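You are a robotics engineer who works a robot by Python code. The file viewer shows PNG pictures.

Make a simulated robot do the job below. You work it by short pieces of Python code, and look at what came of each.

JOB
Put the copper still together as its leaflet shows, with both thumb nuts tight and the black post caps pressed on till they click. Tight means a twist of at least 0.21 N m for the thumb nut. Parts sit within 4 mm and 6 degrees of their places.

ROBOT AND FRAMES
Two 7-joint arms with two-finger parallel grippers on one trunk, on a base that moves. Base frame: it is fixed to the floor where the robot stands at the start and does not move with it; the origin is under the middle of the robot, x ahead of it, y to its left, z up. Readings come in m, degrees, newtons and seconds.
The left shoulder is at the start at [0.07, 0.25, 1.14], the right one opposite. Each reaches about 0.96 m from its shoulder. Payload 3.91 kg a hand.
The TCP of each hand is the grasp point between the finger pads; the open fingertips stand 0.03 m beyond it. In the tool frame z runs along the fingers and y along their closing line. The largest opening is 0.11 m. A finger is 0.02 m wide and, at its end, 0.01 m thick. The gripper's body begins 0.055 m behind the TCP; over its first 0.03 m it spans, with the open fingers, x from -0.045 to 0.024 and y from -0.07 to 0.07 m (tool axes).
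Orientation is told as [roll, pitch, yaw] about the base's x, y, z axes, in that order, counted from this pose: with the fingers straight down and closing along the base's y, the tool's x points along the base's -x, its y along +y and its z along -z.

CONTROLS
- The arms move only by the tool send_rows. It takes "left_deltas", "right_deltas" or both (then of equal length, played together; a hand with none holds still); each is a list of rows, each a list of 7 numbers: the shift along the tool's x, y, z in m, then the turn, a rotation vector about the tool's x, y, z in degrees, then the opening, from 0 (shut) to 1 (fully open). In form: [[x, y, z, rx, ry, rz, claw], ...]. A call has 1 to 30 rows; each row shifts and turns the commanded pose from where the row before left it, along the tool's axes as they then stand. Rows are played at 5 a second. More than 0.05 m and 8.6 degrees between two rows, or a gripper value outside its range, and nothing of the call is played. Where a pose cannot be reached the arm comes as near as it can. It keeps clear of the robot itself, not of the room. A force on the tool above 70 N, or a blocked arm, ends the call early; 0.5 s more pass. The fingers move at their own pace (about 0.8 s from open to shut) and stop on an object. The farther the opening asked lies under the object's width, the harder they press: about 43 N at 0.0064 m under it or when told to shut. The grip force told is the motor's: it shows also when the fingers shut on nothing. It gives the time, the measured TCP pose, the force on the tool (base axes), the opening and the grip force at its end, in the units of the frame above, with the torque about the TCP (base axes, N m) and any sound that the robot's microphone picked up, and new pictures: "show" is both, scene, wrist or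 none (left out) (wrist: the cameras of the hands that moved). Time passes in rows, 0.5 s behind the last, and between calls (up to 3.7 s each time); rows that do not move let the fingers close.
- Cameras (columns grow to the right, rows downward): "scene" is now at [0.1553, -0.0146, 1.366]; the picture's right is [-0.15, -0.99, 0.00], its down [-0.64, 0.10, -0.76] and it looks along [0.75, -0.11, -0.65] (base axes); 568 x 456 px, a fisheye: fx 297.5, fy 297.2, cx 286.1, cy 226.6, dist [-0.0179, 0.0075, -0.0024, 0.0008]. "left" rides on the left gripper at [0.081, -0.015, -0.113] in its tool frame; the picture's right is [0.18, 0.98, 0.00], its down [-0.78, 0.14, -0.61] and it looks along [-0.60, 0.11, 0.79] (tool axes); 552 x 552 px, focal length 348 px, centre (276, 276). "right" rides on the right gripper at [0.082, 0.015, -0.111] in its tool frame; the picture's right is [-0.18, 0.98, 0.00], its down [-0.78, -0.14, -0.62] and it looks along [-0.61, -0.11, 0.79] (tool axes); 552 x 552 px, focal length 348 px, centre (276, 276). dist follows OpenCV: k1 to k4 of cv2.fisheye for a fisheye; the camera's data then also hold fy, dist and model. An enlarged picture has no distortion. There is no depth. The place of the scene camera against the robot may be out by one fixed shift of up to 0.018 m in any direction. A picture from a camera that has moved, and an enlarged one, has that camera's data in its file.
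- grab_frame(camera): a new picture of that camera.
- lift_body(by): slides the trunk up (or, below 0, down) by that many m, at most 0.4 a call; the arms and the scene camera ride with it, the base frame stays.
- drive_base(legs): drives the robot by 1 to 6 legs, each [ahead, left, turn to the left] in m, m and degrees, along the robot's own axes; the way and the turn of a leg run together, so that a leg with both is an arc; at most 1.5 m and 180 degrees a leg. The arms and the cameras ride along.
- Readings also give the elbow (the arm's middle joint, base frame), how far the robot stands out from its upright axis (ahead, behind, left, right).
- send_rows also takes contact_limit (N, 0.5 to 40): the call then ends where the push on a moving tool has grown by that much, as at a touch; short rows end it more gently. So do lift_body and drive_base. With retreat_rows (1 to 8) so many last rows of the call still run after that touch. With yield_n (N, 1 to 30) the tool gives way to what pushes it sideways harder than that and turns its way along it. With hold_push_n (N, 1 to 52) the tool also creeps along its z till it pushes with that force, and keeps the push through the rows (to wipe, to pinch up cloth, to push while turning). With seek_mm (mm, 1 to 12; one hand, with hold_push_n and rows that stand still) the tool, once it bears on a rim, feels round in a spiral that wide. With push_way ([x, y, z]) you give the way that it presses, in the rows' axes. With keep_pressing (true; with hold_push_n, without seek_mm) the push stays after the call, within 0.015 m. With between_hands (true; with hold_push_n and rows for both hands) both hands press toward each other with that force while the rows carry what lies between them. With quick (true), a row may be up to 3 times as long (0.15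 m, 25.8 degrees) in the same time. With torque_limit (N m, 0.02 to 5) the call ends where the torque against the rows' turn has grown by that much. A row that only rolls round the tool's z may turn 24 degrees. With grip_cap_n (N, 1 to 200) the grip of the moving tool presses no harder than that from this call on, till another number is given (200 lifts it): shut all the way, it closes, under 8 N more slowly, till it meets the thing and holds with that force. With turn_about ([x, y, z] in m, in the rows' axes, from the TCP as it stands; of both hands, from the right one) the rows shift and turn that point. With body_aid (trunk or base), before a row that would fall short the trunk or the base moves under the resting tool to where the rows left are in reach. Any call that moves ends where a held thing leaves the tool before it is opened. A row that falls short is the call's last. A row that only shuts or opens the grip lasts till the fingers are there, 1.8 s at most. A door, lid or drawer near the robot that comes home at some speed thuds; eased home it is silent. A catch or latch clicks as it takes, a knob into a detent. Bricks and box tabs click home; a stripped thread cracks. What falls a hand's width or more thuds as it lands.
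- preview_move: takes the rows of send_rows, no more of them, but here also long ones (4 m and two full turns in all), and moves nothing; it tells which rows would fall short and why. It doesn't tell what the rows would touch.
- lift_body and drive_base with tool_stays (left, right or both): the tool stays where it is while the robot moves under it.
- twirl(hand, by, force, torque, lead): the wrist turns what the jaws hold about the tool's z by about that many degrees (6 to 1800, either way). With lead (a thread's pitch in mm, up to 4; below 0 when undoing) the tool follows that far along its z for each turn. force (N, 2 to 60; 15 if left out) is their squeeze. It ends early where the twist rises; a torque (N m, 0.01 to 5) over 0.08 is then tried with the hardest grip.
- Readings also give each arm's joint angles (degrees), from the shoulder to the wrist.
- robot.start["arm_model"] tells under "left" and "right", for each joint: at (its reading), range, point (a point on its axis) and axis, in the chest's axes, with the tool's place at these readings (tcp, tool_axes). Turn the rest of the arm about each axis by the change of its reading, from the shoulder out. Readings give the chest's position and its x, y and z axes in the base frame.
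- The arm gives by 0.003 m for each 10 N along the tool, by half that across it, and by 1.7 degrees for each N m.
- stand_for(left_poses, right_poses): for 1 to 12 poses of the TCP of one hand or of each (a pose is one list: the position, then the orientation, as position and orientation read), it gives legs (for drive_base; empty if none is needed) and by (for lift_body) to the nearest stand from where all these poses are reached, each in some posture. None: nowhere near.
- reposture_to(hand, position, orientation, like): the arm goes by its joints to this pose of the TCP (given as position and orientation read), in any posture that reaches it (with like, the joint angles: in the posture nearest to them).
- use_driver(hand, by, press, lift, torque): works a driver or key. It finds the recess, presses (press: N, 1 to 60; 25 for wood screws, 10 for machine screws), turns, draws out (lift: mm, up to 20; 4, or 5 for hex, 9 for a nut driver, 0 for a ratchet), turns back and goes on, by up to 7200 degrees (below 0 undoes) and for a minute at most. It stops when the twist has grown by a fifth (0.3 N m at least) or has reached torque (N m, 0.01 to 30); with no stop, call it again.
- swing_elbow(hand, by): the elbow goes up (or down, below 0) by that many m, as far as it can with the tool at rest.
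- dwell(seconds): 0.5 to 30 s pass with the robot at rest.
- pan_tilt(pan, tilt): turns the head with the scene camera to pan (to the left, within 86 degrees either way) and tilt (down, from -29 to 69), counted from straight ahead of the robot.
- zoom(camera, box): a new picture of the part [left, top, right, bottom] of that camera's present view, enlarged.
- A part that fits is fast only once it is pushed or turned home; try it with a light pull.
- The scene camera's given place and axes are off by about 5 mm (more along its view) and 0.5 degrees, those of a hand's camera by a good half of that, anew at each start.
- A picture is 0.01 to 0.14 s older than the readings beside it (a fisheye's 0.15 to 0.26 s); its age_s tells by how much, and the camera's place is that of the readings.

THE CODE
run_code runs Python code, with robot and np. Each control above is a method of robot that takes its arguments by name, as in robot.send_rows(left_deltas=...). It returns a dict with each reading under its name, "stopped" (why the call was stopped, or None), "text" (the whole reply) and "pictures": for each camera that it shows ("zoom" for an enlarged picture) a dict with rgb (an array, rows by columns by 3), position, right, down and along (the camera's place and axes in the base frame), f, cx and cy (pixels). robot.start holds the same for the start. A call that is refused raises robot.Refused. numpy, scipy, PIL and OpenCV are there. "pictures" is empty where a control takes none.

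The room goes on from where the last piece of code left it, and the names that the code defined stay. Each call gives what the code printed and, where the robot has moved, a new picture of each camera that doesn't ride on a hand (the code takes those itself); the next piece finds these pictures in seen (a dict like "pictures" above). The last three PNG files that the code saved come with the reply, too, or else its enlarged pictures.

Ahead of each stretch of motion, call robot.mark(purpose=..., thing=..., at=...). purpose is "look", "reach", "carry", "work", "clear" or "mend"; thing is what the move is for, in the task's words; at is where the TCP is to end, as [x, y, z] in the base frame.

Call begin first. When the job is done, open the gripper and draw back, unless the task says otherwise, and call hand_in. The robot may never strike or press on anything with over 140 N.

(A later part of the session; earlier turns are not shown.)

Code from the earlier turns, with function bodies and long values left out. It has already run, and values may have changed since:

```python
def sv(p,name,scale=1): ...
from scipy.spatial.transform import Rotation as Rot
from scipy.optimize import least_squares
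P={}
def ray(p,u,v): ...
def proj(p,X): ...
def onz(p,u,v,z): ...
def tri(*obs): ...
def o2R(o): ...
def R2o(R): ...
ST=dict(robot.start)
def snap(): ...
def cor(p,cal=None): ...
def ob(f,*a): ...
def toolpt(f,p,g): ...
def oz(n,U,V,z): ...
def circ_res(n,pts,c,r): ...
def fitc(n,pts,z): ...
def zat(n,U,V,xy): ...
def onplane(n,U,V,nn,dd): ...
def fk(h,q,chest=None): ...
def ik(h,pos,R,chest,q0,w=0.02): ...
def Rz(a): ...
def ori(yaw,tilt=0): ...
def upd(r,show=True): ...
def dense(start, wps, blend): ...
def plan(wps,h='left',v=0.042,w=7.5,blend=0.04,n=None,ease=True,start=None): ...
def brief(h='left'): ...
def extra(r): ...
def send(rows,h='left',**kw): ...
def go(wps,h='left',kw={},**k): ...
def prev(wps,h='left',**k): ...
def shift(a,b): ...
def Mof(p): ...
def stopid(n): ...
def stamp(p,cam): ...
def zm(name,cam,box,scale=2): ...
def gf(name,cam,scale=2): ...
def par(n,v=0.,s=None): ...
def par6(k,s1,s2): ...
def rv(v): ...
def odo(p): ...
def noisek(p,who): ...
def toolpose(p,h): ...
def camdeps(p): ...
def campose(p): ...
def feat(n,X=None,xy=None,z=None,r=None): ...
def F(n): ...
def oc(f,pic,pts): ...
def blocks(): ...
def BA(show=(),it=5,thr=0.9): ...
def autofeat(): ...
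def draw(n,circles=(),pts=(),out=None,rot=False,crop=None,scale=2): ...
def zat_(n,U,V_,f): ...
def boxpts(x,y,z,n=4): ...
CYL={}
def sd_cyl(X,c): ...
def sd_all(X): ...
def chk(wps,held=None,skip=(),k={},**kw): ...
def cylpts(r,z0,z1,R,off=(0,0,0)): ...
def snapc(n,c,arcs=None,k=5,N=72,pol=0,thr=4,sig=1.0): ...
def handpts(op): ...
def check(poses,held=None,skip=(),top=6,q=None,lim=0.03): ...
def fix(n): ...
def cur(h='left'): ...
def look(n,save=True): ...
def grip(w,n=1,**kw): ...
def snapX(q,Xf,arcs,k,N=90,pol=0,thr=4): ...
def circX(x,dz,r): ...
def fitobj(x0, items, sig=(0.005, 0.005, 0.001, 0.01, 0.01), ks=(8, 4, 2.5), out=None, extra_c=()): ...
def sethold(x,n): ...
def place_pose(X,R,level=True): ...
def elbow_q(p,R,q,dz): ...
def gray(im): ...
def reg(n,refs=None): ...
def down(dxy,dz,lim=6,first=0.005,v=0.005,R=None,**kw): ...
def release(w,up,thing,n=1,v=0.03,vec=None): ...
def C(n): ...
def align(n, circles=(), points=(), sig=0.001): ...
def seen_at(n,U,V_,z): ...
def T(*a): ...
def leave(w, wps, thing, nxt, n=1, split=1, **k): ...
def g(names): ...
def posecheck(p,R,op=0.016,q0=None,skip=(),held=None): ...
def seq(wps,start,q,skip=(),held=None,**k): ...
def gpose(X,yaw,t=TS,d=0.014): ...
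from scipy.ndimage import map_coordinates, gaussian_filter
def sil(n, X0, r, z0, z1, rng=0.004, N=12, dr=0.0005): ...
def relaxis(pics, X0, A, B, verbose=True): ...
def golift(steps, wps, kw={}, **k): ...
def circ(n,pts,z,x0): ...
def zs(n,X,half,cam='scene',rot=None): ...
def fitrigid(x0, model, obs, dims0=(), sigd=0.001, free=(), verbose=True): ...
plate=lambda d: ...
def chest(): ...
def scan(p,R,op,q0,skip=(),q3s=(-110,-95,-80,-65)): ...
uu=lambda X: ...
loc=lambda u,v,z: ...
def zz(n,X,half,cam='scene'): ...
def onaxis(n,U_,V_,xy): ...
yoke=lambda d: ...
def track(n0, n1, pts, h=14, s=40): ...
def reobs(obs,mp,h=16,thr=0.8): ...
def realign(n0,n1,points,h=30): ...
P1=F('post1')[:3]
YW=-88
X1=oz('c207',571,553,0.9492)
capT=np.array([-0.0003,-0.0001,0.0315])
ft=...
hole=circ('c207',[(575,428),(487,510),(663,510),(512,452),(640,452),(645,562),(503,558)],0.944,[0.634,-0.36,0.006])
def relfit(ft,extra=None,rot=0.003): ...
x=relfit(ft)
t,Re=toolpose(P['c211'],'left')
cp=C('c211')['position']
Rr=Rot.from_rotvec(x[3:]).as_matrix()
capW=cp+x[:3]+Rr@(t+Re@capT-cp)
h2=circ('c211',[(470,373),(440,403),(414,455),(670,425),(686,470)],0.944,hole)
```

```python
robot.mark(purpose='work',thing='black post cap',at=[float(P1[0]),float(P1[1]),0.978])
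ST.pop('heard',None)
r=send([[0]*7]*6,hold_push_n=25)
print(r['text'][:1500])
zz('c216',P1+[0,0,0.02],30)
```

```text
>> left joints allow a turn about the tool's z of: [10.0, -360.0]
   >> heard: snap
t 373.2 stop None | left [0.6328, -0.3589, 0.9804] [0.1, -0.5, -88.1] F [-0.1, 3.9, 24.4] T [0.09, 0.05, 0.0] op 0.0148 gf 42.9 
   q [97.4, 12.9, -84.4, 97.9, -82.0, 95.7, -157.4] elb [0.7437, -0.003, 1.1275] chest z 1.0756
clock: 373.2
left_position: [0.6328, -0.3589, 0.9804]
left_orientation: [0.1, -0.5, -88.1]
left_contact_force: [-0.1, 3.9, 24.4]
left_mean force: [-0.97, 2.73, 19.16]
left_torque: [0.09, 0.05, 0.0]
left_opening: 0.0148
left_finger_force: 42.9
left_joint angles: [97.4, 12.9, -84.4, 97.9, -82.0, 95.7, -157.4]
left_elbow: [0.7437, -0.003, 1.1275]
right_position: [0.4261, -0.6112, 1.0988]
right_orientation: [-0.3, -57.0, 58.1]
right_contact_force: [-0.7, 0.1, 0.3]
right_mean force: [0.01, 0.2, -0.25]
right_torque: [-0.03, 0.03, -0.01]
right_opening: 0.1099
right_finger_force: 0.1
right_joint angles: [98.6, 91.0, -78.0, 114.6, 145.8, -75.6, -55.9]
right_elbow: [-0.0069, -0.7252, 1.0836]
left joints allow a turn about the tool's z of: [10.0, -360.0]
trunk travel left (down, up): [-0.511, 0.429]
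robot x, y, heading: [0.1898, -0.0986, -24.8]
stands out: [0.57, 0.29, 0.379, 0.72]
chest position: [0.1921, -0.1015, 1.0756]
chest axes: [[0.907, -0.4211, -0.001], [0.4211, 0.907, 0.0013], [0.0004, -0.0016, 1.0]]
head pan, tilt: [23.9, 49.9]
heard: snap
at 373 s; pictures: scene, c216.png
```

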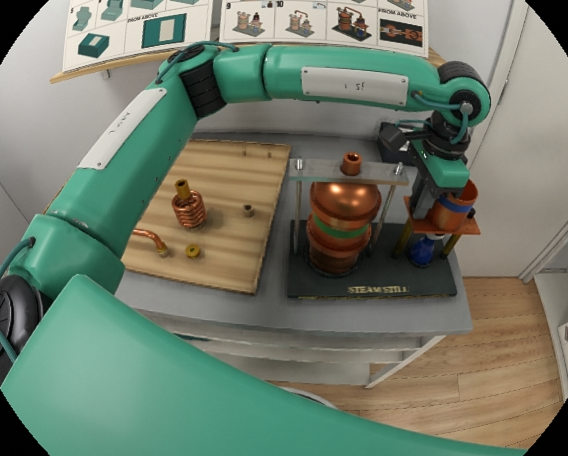

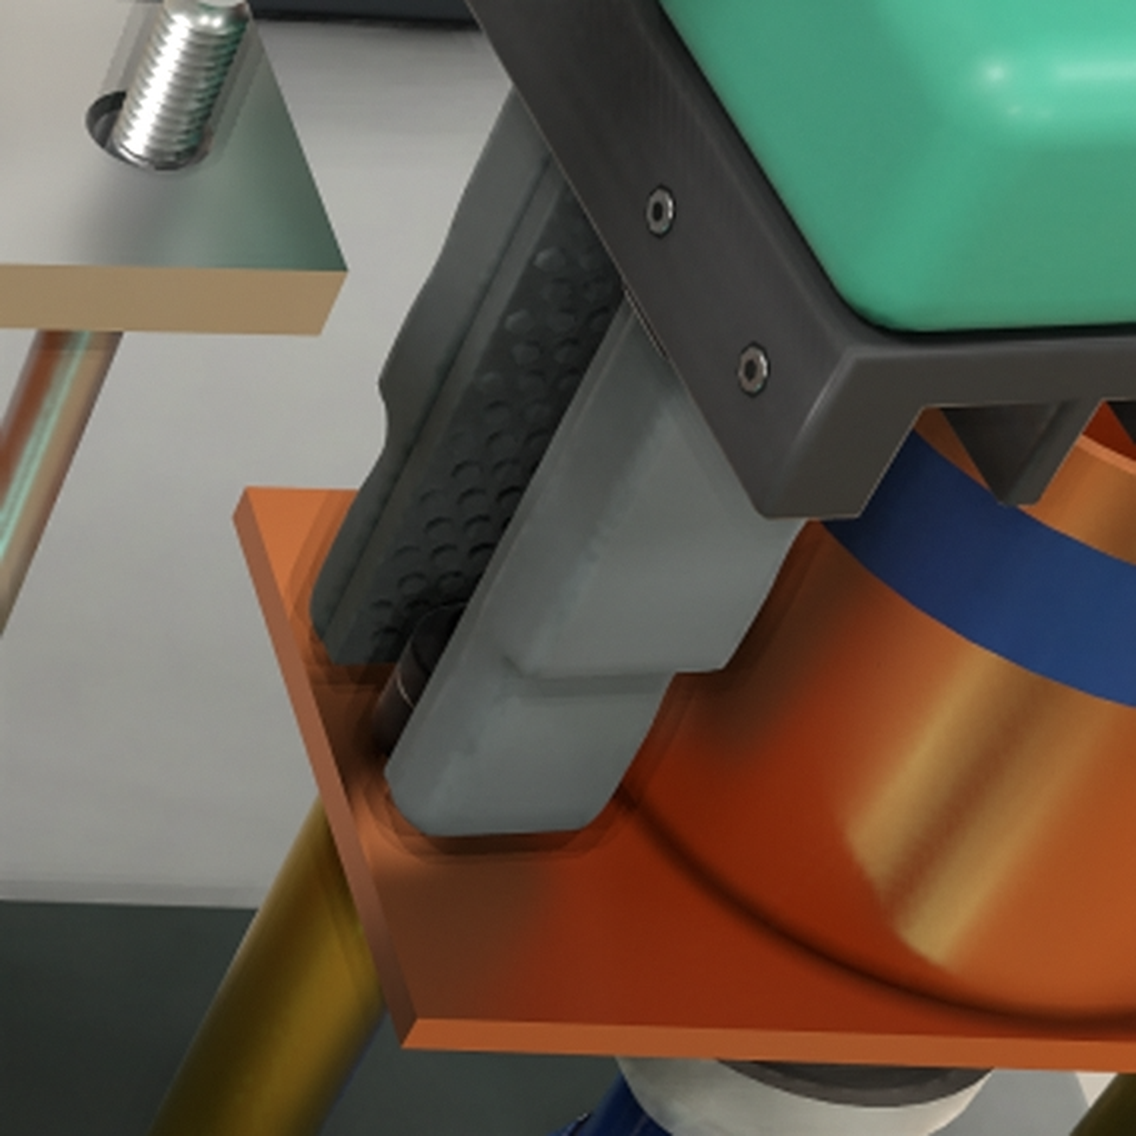

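```python
r=send([[0,0,-0.005,0,0,0,0],[0,0,-0.004,0,0,0,0],[0,0,-0.0025,0,0,0,0],[0,0,-0.0012,0,0,0,0]],contact_limit=29)
zz('c217',P1+[0,0,0.02],30)
```

```text
>> left joints allow a turn about the tool's z of: [10.0, -360.0]
t 374.2 stop None | left [0.6329, -0.3591, 0.9804] [-0.1, -0.1, -88.1] F [0.0, 1.3, -3.1] T [-0.01, -0.01, 0.01] op 0.0148 gf 43.3 
   q [97.5, 12.9, -84.3, 98.0, -81.7, 96.0, -157.2] elb [0.7423, -0.0054, 1.1308] chest z 1.0756
at 374 s; pictures: scene, c217.png
```

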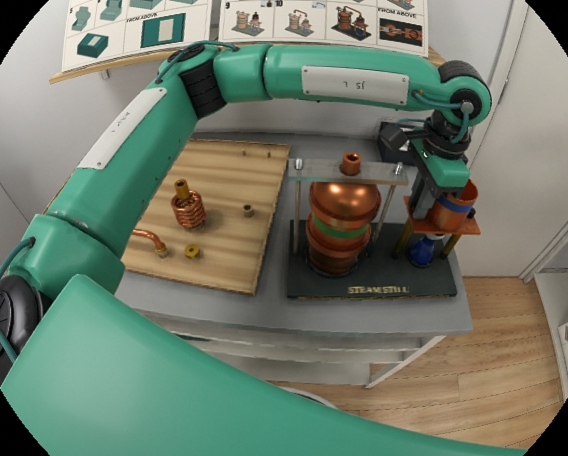

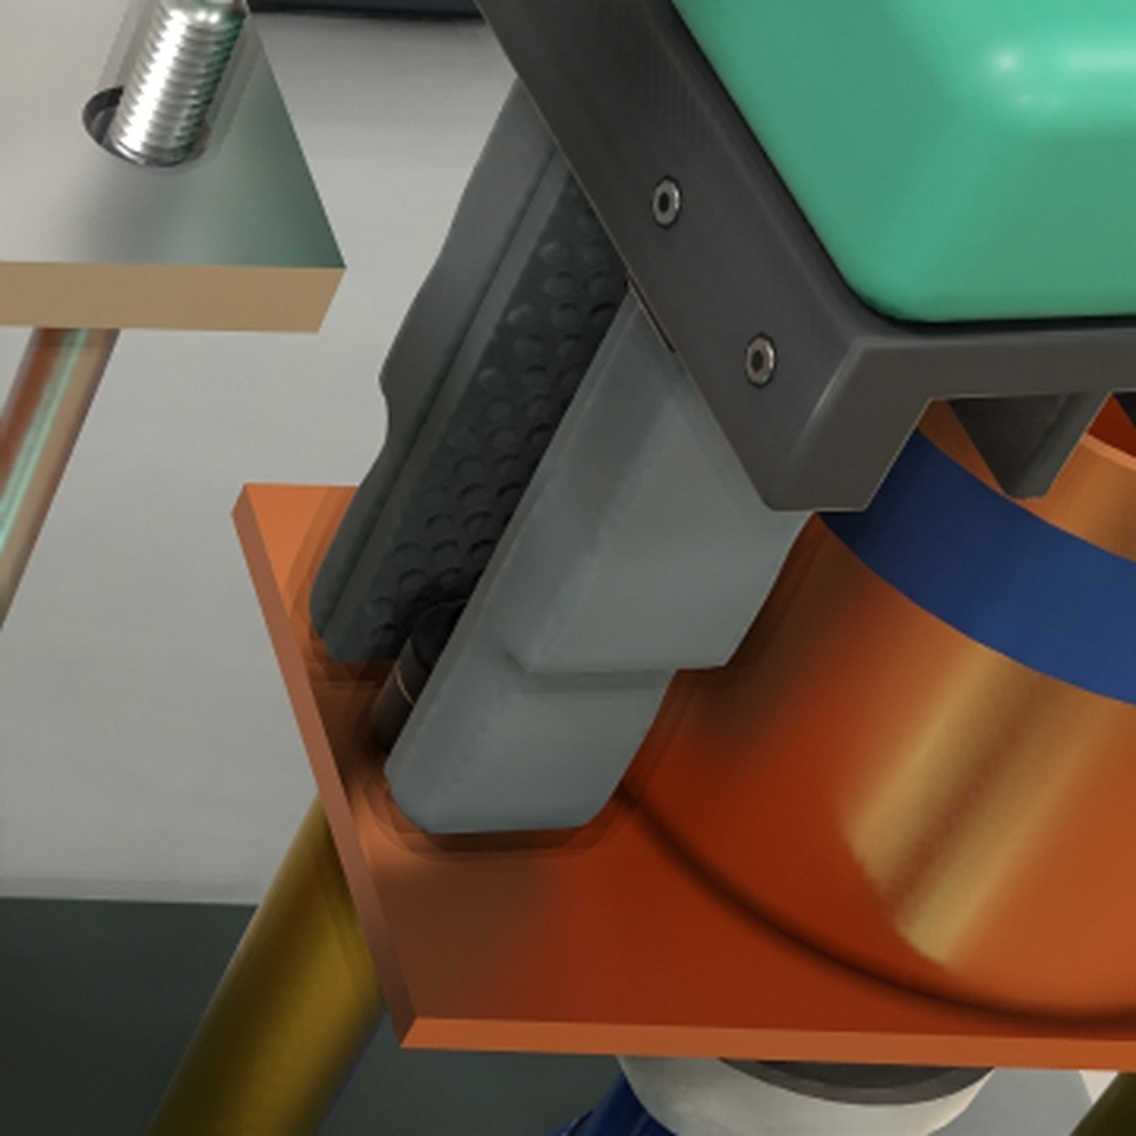

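```python
import os,glob
print(os.getcwd()); print(sorted(os.path.basename(f) for f in glob.glob('*.png'))[:400])
zz('n200',[0.651,0.047,0.82],14)
```

```text
/workdir/runs/start0
['c200.png', 'c200d.png', 'c201.png', 'c203.png', 'c205.png', 'c206.png', 'c207.png', 'c208.png', 'c208d.png', 'c209.png', 'c210.png', 'c211.png', 'c212.png', 'c214.png', 'c215.png', 'c216.png', 'c217.png', 'l0.png', 'l1.png', 'l12.png', 'l13.png', 'l14.png', 'l15.png', 'l17.png', 'l18.png', 'l19.png', 'l2.png', 'l20.png', 'l20a.png', 'l21.png', 'l21a.png', 'l22.png', 'l23.png', 'l24.png', 'l25.png', 'l26.png', 'l27a.png', 'l28.png', 'l29.png', 'l3.png', 'l30.png', 'l31.png', 'l32.png', 'l34.png', 'l35.png', 'l36.png', 'l37a.png', 'l39.png', 'l3a.png', 'l3b.png', 'l3c.png', 'l40.png', 'l42.png', 'l43.png', 'l44.png', 'l45.png', 'l46.png', 'l47a.png', 'l48a.png', 'l4a.png', 'l4b.png', 'l5.png', 'l50.png', 'l51.png', 'l52.png', 'l53a.png', 'l54.png', 'l55a.png', 'l56a.png', 'l57.png', 'l58.png', 'l59.png', 'l5a.png', 'l6.png', 'l61a.png', 'l62.png', 'l63.png', 'l64.png', 'l66a.png', 'l67a.png', 'l69.png', 'l7.png', 'l70.png', 'l71.png', 'l72.png', 'l73.png', 'l74.png', 'l75.png', 'l76.png', 'l77.png', 'l78.png', 'l79.png', 'l8.png', 'l81.png', 'l82.png', 'l83.png', 'l84.png', 'l84a.png', 'l87.png', 'l87a.png', 'l88a.png', 'l89a.png', 'l8a.png', 'l9.png', 'l90a.png', 'l91a.png', 'l92a.png', 'l93a.png', 'lA.png', 'lB.png', 'leaf.png', 'lf1.png', 'lf2.png', 'lf3.png', 'parts.png', 'r1.png', 'r10.png', 'r10b.png', 'r11.png', 'r15.png', 'r16.png', 'r1a.png', 'r2.png', 'r21.png', 'r27.png', 'r3.png', 'r30.png', 'r32.png', 'r33.png', 'r37.png', 'r38.png', 'r3a.png', 'r3b.png', 'r42.png', 'r47.png', 'r49.png', 'r4a.png', 'r4b.png', 'r51.png', 'r55.png', 'r56.png', 'r57.png', 'r5a.png', 'r5b.png', 'r6.png',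 'r61.png', 'r62.png', 'r66.png', 'r67.png', 'r68.png', 'r7.png', 'r73.png', 'r73b.png', 'r74.png', 'r75.png', 'r8.png', 'r80.png', 'r80a.png', 'r81.png', 'r82.png', 'r83.png', 'r84.png', 'r85.png', 'r86.png', 'r9.png', 'r90.png', 'r91.png', 'r92.png', 'r93.png', 'r94.png', 'r95.png', 'rA.png', 's10.png', 's13.png', 's15.png', 's1a.png', 's1b.png', 's1c.png', 's1d.png', 's1e.png', 's1f.png', 's20.png', 's200.png', 's201.png', 's21.png', 's27.png', 's2a.png', 's2b.png', 's2c.png', 's32.png', 's37.png', 's40.png', 's41.png', 's42.png', 's43.png', 's45.png', 's47.png', 's48.png', 's49.png', 's4a.png', 's4b.png', 's4c.png', 's4d.png', 's55.png', 's56.png', 's5a.png', 's5b.png', 's61.png', 's63.png', 's66.png', 's67.png', 's68.png', 's70.png', 's73.png', 's73b.png', 's74.png', 's75.png', 's77.png', 's80.png', 's81.png', 's82.png', 's83.png', 's84.png', 's84a.png', 's85.png', 's86.png', 's87.png', 's9.png', 's90.png', 'sA.png', 'sB.png', 'sC.png', 'sD.png', 'sE.png', 'sF.png', 'sG.png', 'sH.png', 'sI.png', 'sJ.png', 'sK.png', 'sL.png', 'wl.png', 'wr.png']
at 374 s; pictures: n200.png
```

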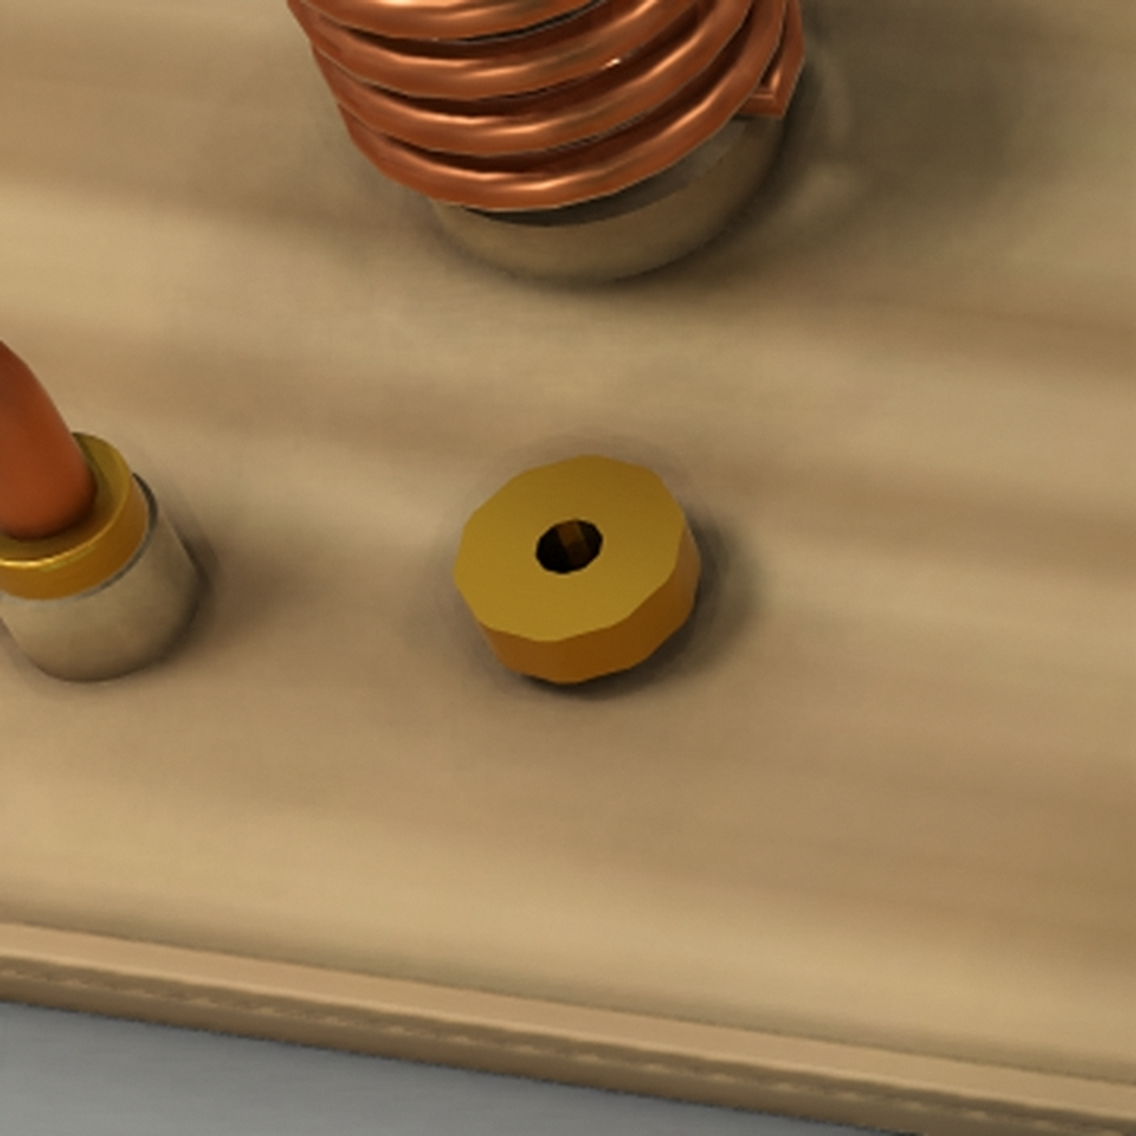

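View /workdir/runs/start0/leaf.png

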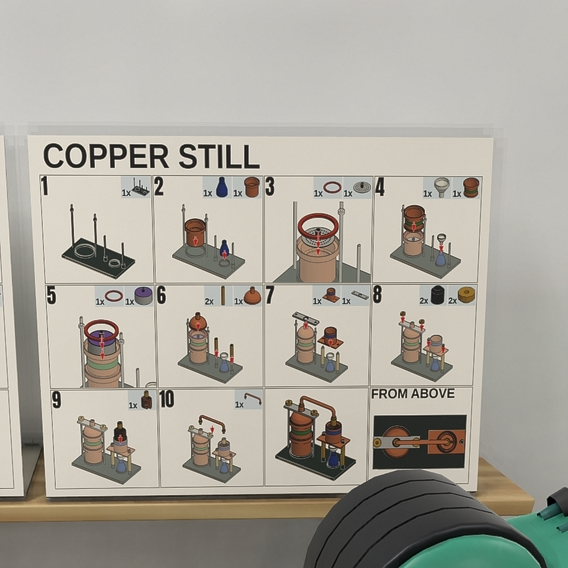

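View /workdir/runs/start0/lf2.png

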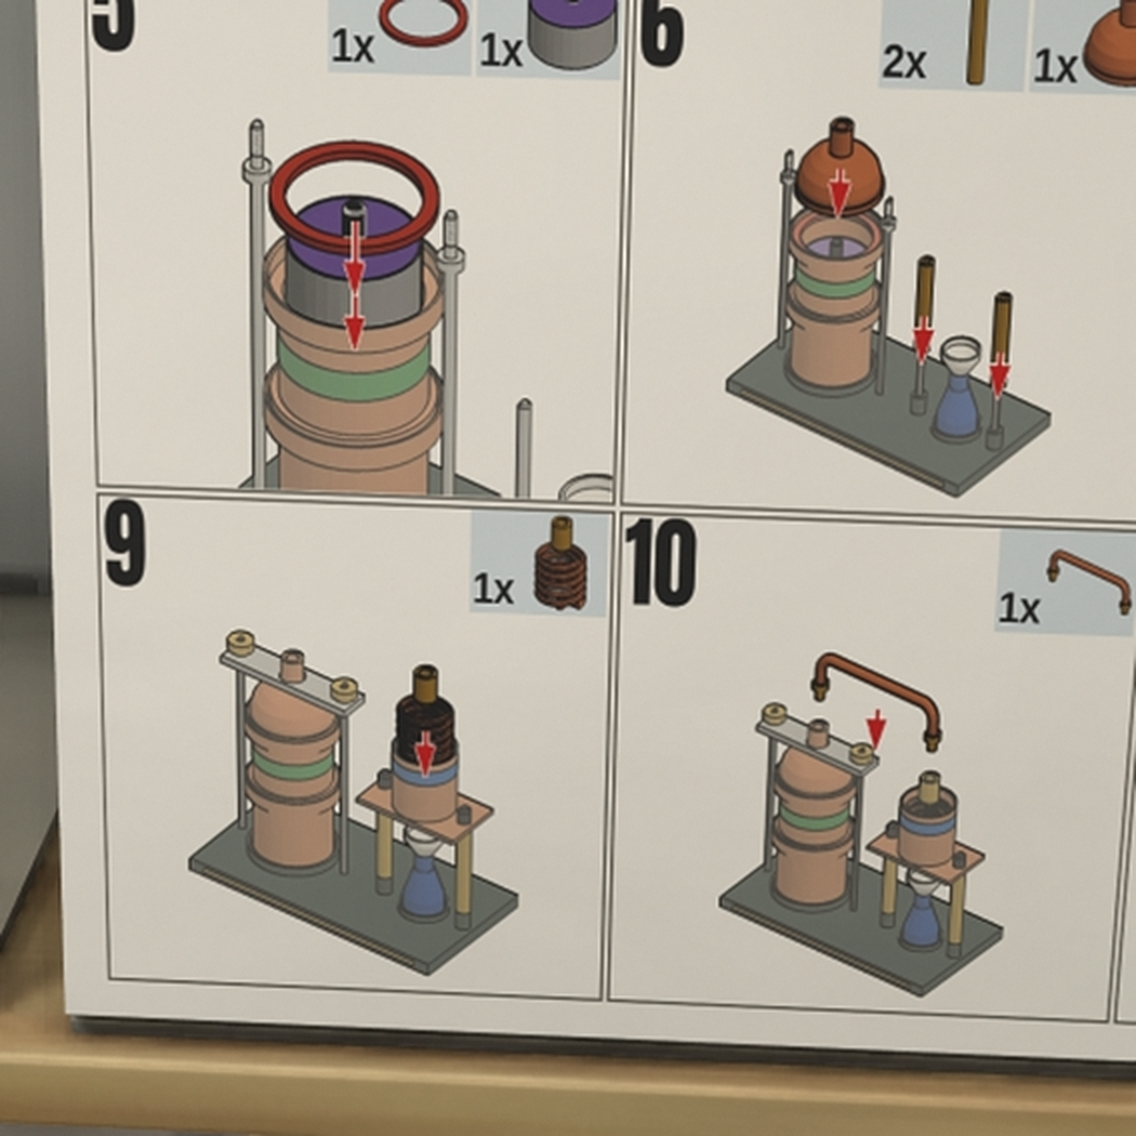

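View /workdir/runs/start0/lf3.png

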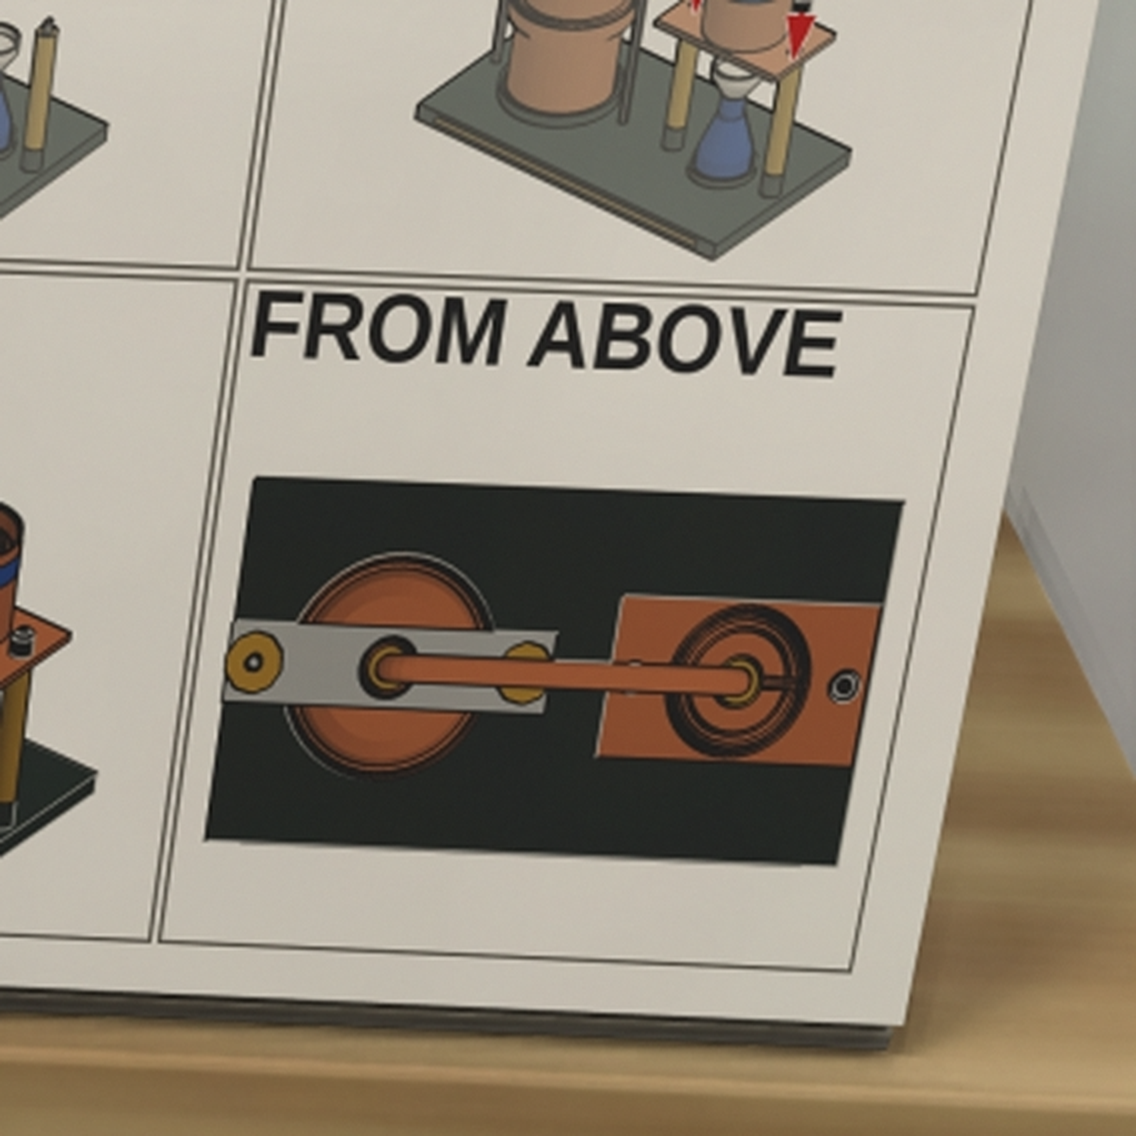

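```python
zz('n201',[0.651,0.047,0.82],9)
q=C('n201'); print(q['position'])
```

```text
[ 0.3204 -0.134   1.2914]
at 374 s; pictures: n201.png
```

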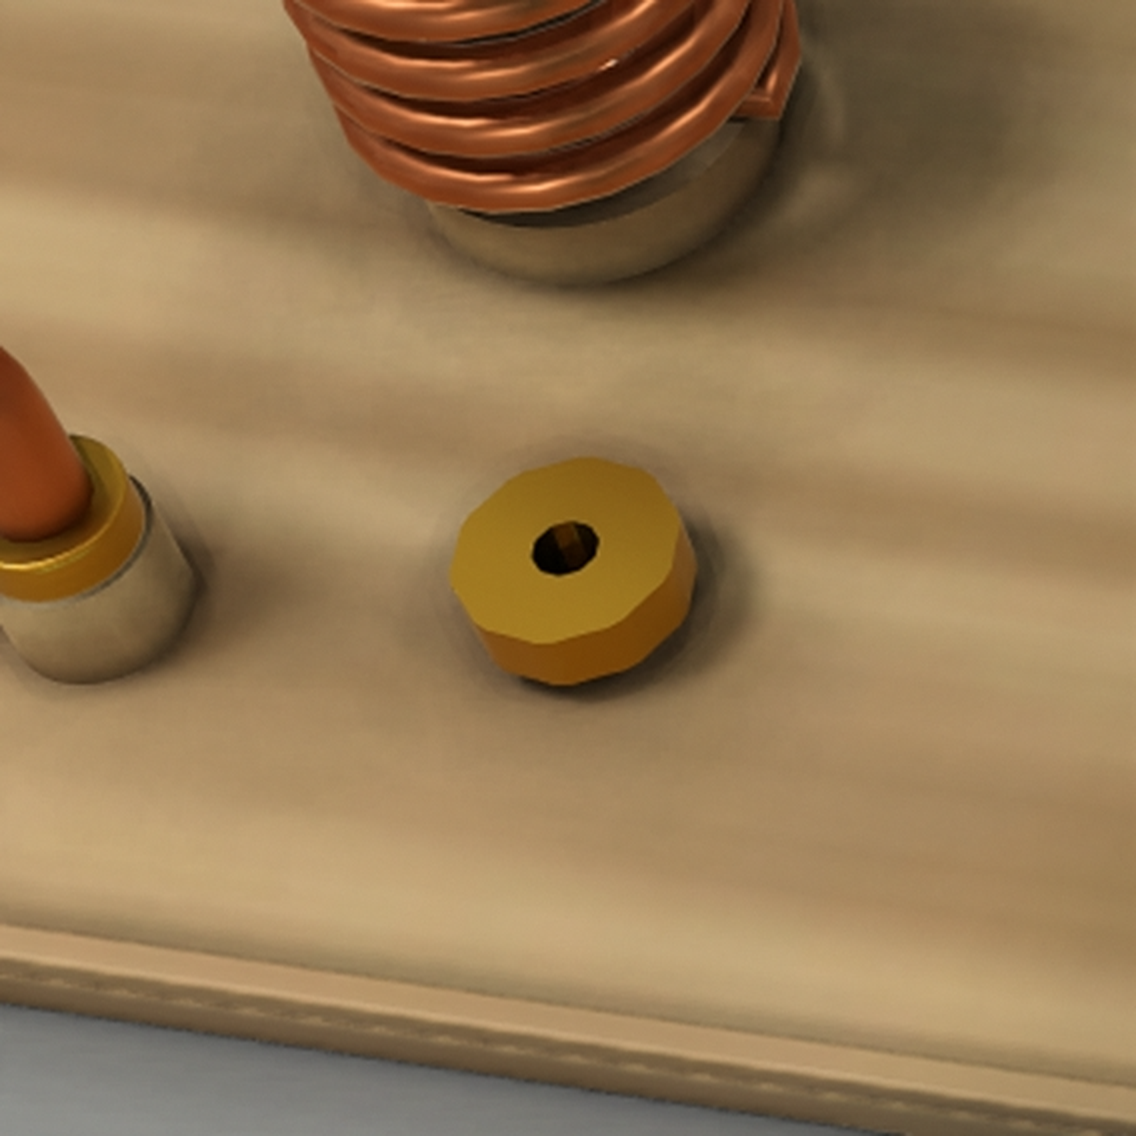

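```python
def polyfit(n,cuv,z,r=0.016,N=12,verbose=True):
    # fit a regular polygon's outline (top face) by edge strength
    q=C(n); c=oz(n,*cuv,z); im=gaussian_filter(q['rgb'].astype(float),(0.8,0.8,0)); G=np.sqrt(sum(np.gradient(im[...,k],axis=a)**2 for k in range(3) for a in(0,1)))
    def pts(x):
        a=np.radians(x[3])+np.arange(N)*2*np.pi/N; s=np.linspace(-.45,.45,9)*2*np.tan(np.pi/N)
        n_=np.c_[np.cos(a),np.sin(a)]; t_=np.c_[-np.sin(a),np.cos(a)]
        X=(x[:2]+x[2]*(n_[:,None]+s[None,:,None]*t_[:,None])).reshape(-1,2); return np.c_[X,np.full(len(X),z)]
    def sc(x):
        uv=proj(q,pts(x)); return np.sqrt(map_coordinates(G,[uv[:,1]-.5,uv[:,0]-.5],order=1)).mean()
    from scipy.optimize import minimize
    best=None
    for a0 in np.arange(0,360/N,3):
      for r0 in (r-0.0007,r,r+0.0007):
        s=minimize(lambda y:-sc(np.r_[c[:2]+y[:2]*1e-3,r0+y[2]*1e-3,a0+y[3]*10]),np.zeros(4),method='Nelder-Mead',options=dict(initial_simplex=np.vstack([np.zeros(4),0.3*np.eye(4)]),xatol=0.01,fatol=1e-3))
        if best is None or s.fun<best[0]: best=(s.fun,np.r_[c[:2]+s.x[:2]*1e-3,r0+s.x[2]*1e-3,(a0+s.x[3]*10)%(360/N)])
    x=best[1]; print('  poly',n,'c',x[:2].round(4),'hole',c[:2].round(4),'apothem %.4f flat normal at %.1f deg'%(x[2],x[3])); draw(n,[pts(x)],[],out=n+'d.png'); return x
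xn=polyfit('n200',(569,546),0.823,0.0155)
```

```text
poly n200 c [0.6518 0.0469] hole [0.6519 0.047 ] apothem 0.0148 flat normal at 22.6 deg
at 374 s; pictures: n200d.png
```

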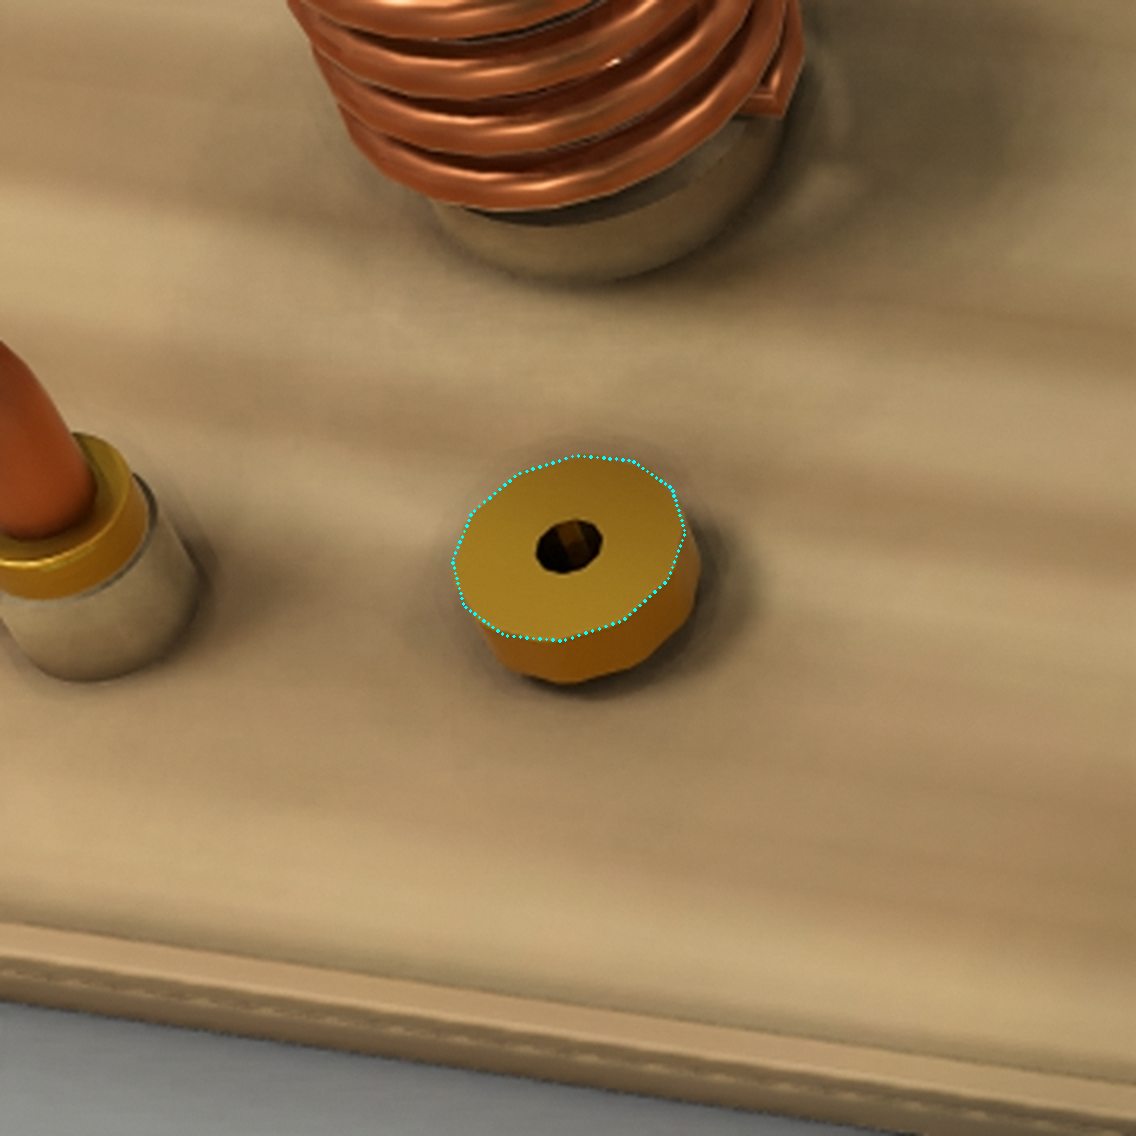

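```python
release(0.025,0.075,'black post cap',vec=[0,0.003,0.075],v=0.035)
CYL['capA']=[*F('post1')[:2],0.008,0.944,0.963]
NR=np.array([0.6515,0.047,0.823]); YN=12
W=[(np.array([0.634,-0.345,1.105]),ori(-84),0.03),(np.array([0.645,-0.10,1.105]),ori(-35),0.044),(np.array([0.645,0.03,0.97]),ori(5),0.044),(np.r_[NR[:2],0.875],ori(YN),0.044)]
p,R,_=cur()
rows,poses,qq=seq(W,(p,R,0.025),ST['left_joint angles'],blend=0.04)
print(robot.preview_move(left_deltas=rows[:30])['text'])
check([(np.r_[NR[:2],0.84],ori(YN),0.044)],q=qq)
```

```text
>> left joints allow a turn about the tool's z of: [10.0, -360.0]
t 375.9 stop None | left [0.6316, -0.3563, 1.0556] [-0.1, 0.0, -88.1] F [-0.1, -0.4, 0.2] T [0.0, -0.01, 0.01] op 0.0249 gf 0.1 
   q [102.9, 12.0, -79.5, 94.6, -76.1, 101.6, -157.9] elb [0.734, -0.0055, 1.1701] chest z 1.0758
  clear: [(('finger', 'pipe11'), 15, 16), (('finger', 'domeN'), 24, 3), (('body', 'coilS'), 26, 16), (('finger', 'yoke0'), 27, 0), (('finger', 'rod1'), 28, 5), (('finger', 'rod2'), 28, 1)] ik err 0.0 q [ 92.  80. -95. 141. -92.  88. -83.] elb [0.6  0.41 1.08]
     n 17 min [  92.   12.  -95.   93.  -92.   88. -157.] max [111.  80. -77. 141. -62. 105. -83.]
every row is in reach
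  clear: [(('finger', 'board'), -1, 0), (('body', 'coil'), 7, 0), (('finger', 'pipe11'), 15, 0), (('body', 'pipe11'), 20, 0), (('body', 'pipe10'), 22, 0), (('body', 'coilS'), 26, 0)] ik err 0.0 q [ 89.  80. -98. 140. -98.  84. -83.] elb [0.6  0.41 1.07]
at 376 s; pictures: scene
```

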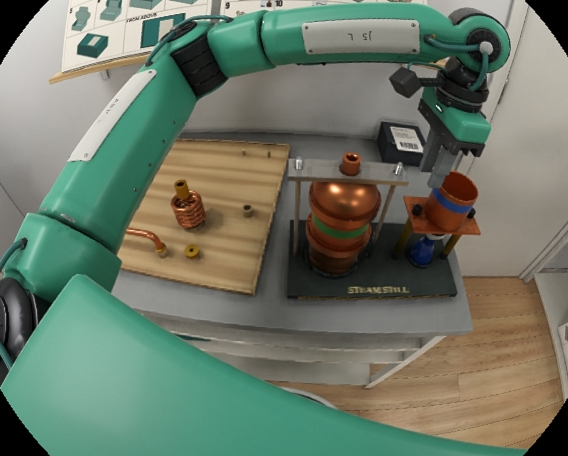

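```python
robot.mark(purpose='reach',thing='thumb nut',at=[0.6515,0.047,0.841])
go(W,blend=0.04)
look('n202')
zz('n203',NR,50,'left')
zz('n204',NR+[0.03,0,0.04],45)
```

```text
>> left joints allow a turn about the tool's z of: [90.0, -250.0]
t 380.5 stop None | left [0.6542, 0.0462, 0.8763] [0.0, 0.1, 11.9] F [0.9, 0.1, 0.1] T [-0.01, 0.01, 0.01] op 0.0438 gf 0.1 
   q [101.2, 80.1, -103.6, 140.9, -90.7, 86.7, -82.5] elb [0.6017, 0.4148, 1.0865] chest z 1.0737
   err mm [ 2.7 -0.8  1.3] deg [-0.02  0.1  -0.1 ] 17 rows
  est [0.6539 0.0456 0.8751] [-0.11  0.13 11.86] reading-est mm [0.3 0.6 1.2]
at 380 s; pictures: scene, n202.png, n203.png, n204.png
```

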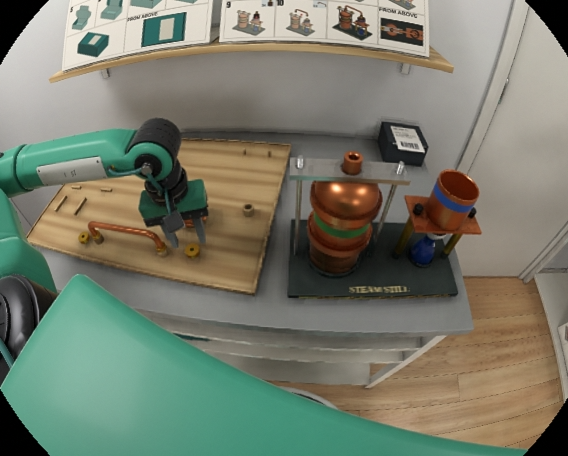

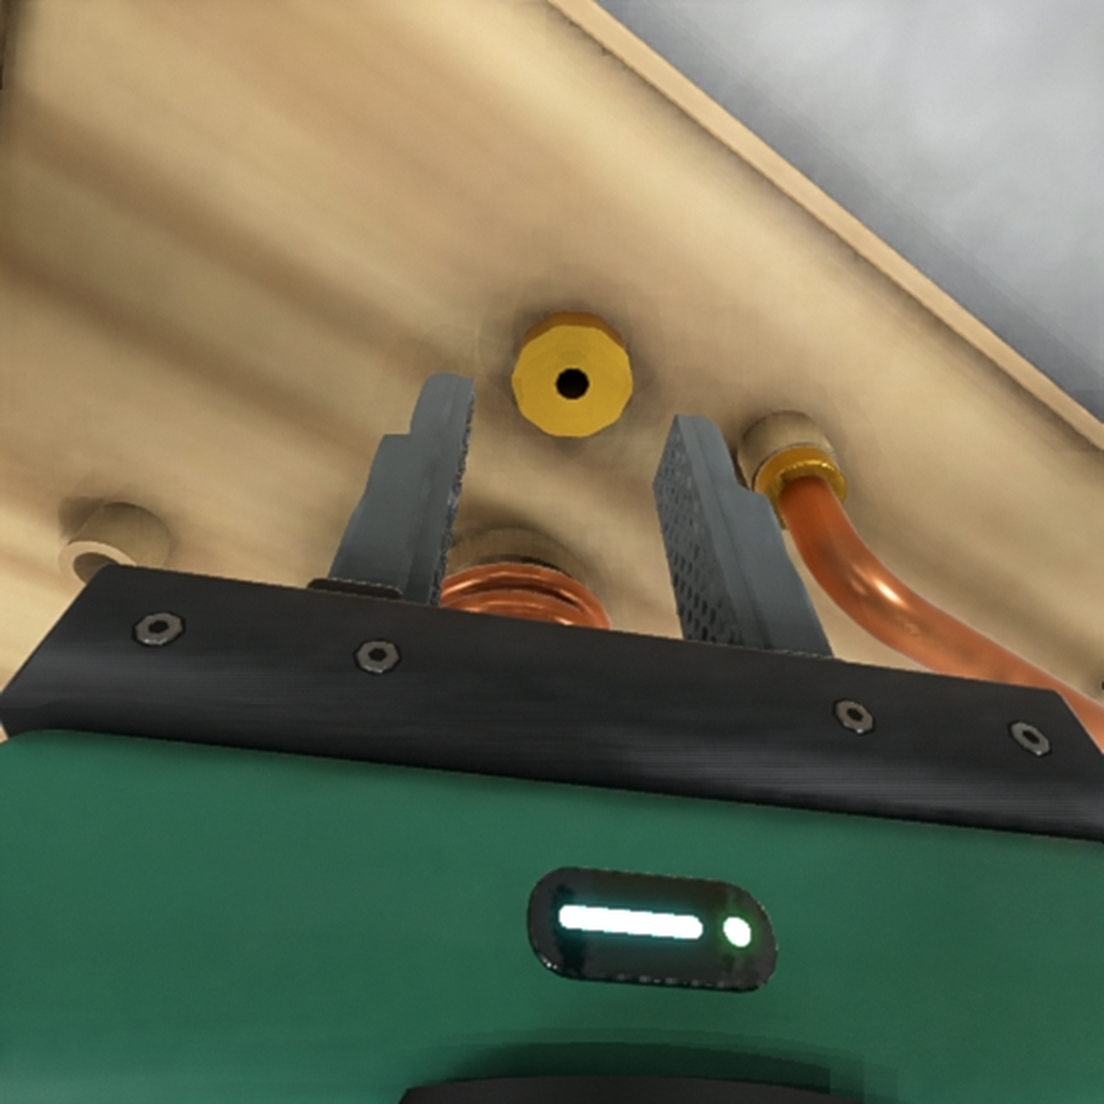

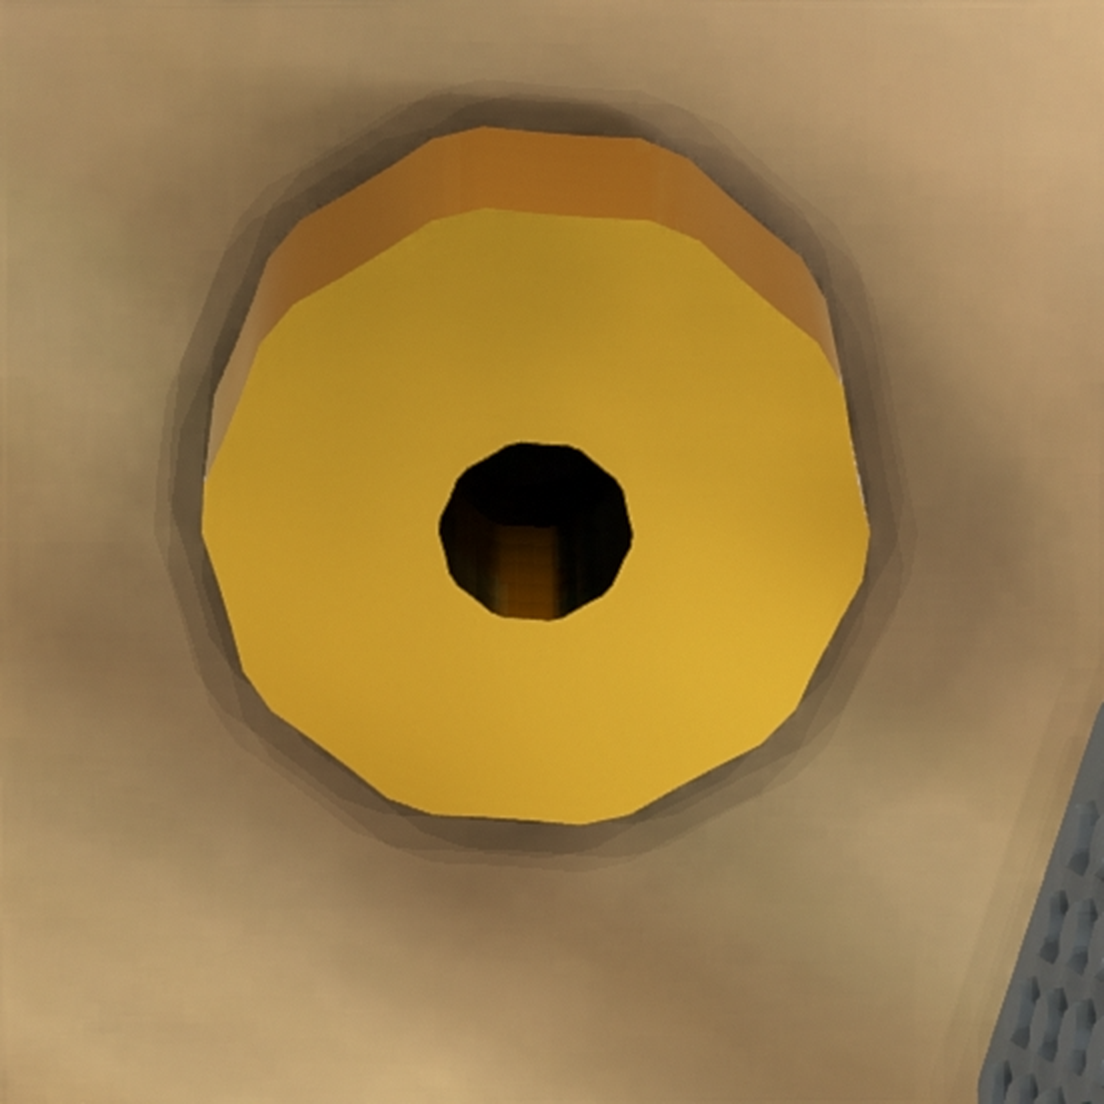

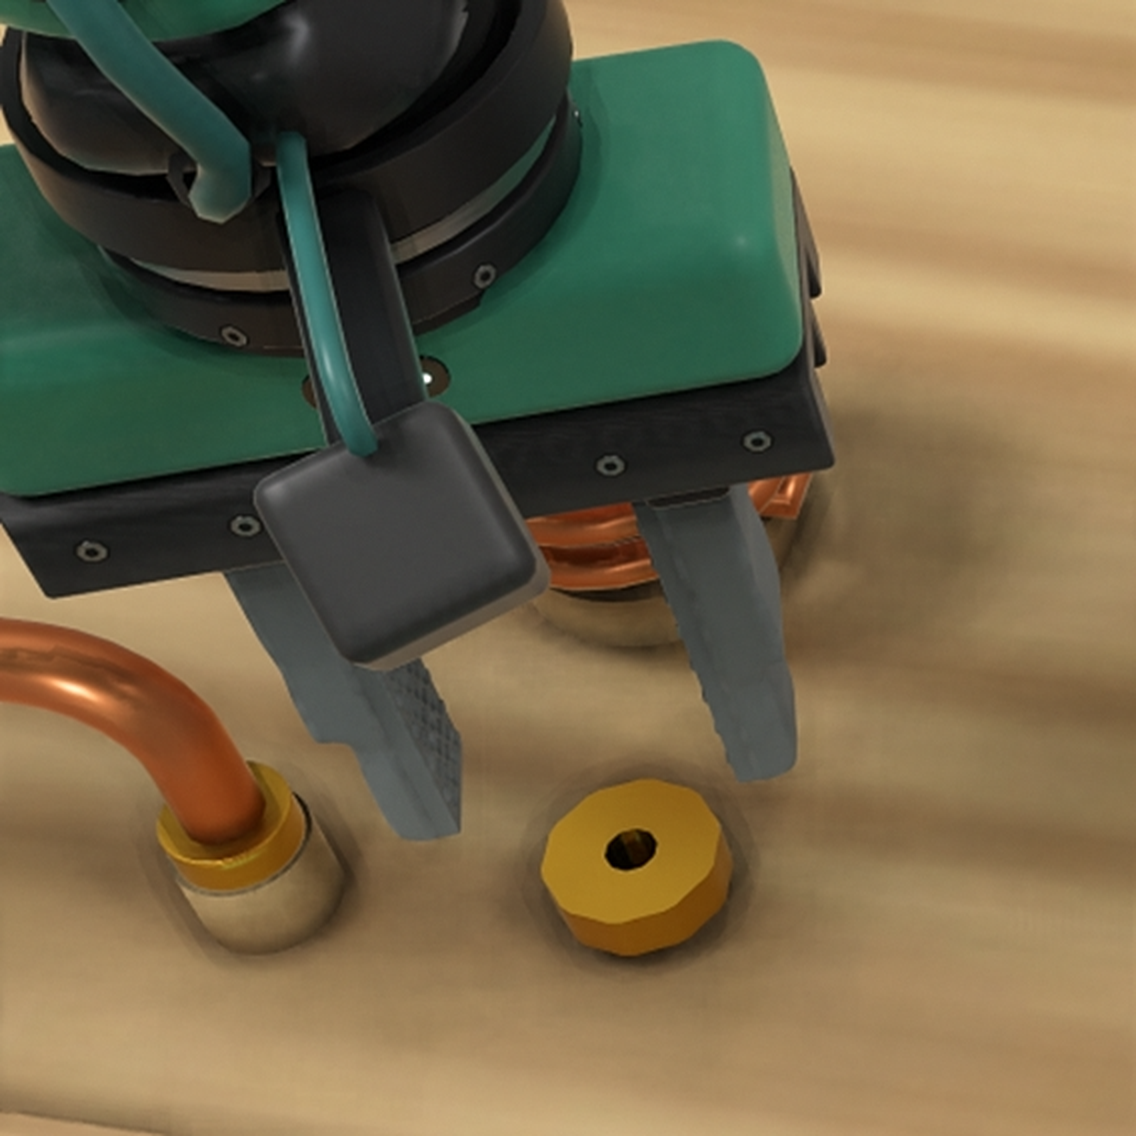

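```python
tv=[(486,208),(648,220),(700,240),(818,342),(869,530),(863,580),(797,710),(762,745),(633,813),(583,825),(433,814),(387,798),(272,712),(243,670),(202,527),(258,347),(294,304),(432,220)]
for z in (0.819,0.821,0.823):
    c=circ('n203',tv,z,[0.651,0.047,0.015])
    zb=onaxis('n203',483,127,oz('n203',486,208,z)[:2]); zb=onaxis('n203',640,138,oz('n203',648,220,z)[:2]); zh=onaxis('n203',553,526,oz('n203',550,620,z)[:2])
    X=np.array([oz('n203',u,v,z) for u,v in tv]); print('   ang',np.sort(np.degrees(np.arctan2(X[:,1]-c[1],X[:,0]-c[0]))%36).round(0))
h=circ('n203',[(524,442),(570,446),(620,487),(633,535),(612,586),(550,620),(497,615),(451,576),(440,527),(455,485)],0.821,[0.651,0.047,0.004])
print(T(('n203',537,531),('n204',630,849)))
```

```text
circ n203 0.819 [0.6526 0.0468 0.0157] [-0.  -0.   0.   0.  -0.1 -0.   0.1  0.1 -0.   0.  -0.   0.   0.  -0.  -0.  -0.   0.   0. ]
  z [0.8088] [ 0.7 -0. ]
  z [0.8088] [-0.5  0.1]
  z [0.8088] [-3.6  0.2]
   ang [ 4.  5.  5.  5.  5.  5.  5.  5.  5.  5. 31. 32. 32. 32. 32. 32. 32. 32.]
  circ n203 0.821 [0.6518 0.0464 0.0155] [-0.  -0.   0.   0.  -0.1 -0.   0.   0.1 -0.   0.  -0.   0.   0.  -0.  -0.  -0.   0.   0. ]
  z [0.811] [ 0.7 -0. ]
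  z [0.8109] [-0.5  0.1]
  z [0.8109] [-3.6  0.2]
   ang [ 4.  5.  5.  5.  5.  5.  5.  5.  5.  5. 31. 32. 32. 32. 32. 32. 32. 32.]
  circ n203 0.823 [0.6509 0.046  0.0153] [-0.  -0.   0.   0.  -0.1 -0.   0.   0.1 -0.   0.  -0.   0.   0.  -0.  -0.  -0.   0.   0. ]
  z [0.8131] [ 0.7 -0. ]
  z [0.813] [-0.5  0.1]
  z [0.813] [-3.6  0.2]
   ang [ 4.  5.  5.  5.  5.  5.  5.  5.  5.  5. 31. 32. 32. 32. 32. 32. 32. 32.]
  circ n203 0.821 [0.6518 0.0464 0.0045] [ 0.  0. -0.  0. -0. -0.  0.  0. -0. -0.]
Traceback (most recent call last):
  File "code171", line 7, in <module>
    print(T(('n203',537,531),('n204',630,849)))
          ~^^^^^^^^^^^^^^^^^^^^^^^^^^^^^^^^^^^
  File "code58", line 2, in T
    X,e=tri(*[(C(a[i]),a[i+1]/2,a[i+2]/2) for i in range(0,len(a),3)]); print('  tri',X,(e*1e3).round(1)); return X
               ~^^^^^^
  File "code53", line 2, in C
    q=dict(P[n]); src=P[n]
           ~^^^
KeyError: ('n203', 537, 531)
at 380 s; pictures: none, as the robot has not moved
```

```python
T('n203',537,531,'n204',630,849); T('n203',537,531,'n200',569,546)
for z in (0.819,0.821,0.823): print(oz('n204',630,849,z),oz('n203',537,531,z))
print(toolpose(P['n203'],'left')[0])
zz('n205',[0.64,0.047,0.812],46,'left')
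```

```text
tri [0.6491 0.0454 0.8268] [0.3 0.3]
  tri [0.6489 0.0452 0.8273] [0.1 0.1]
[0.6545 0.0486 0.819 ] [0.6525 0.0468 0.819 ]
[0.6531 0.0479 0.821 ] [0.6517 0.0464 0.821 ]
[0.6516 0.0471 0.823 ] [0.6508 0.046  0.823 ]
[0.6539 0.0456 0.8751]
at 380 s; pictures: n205.png
```

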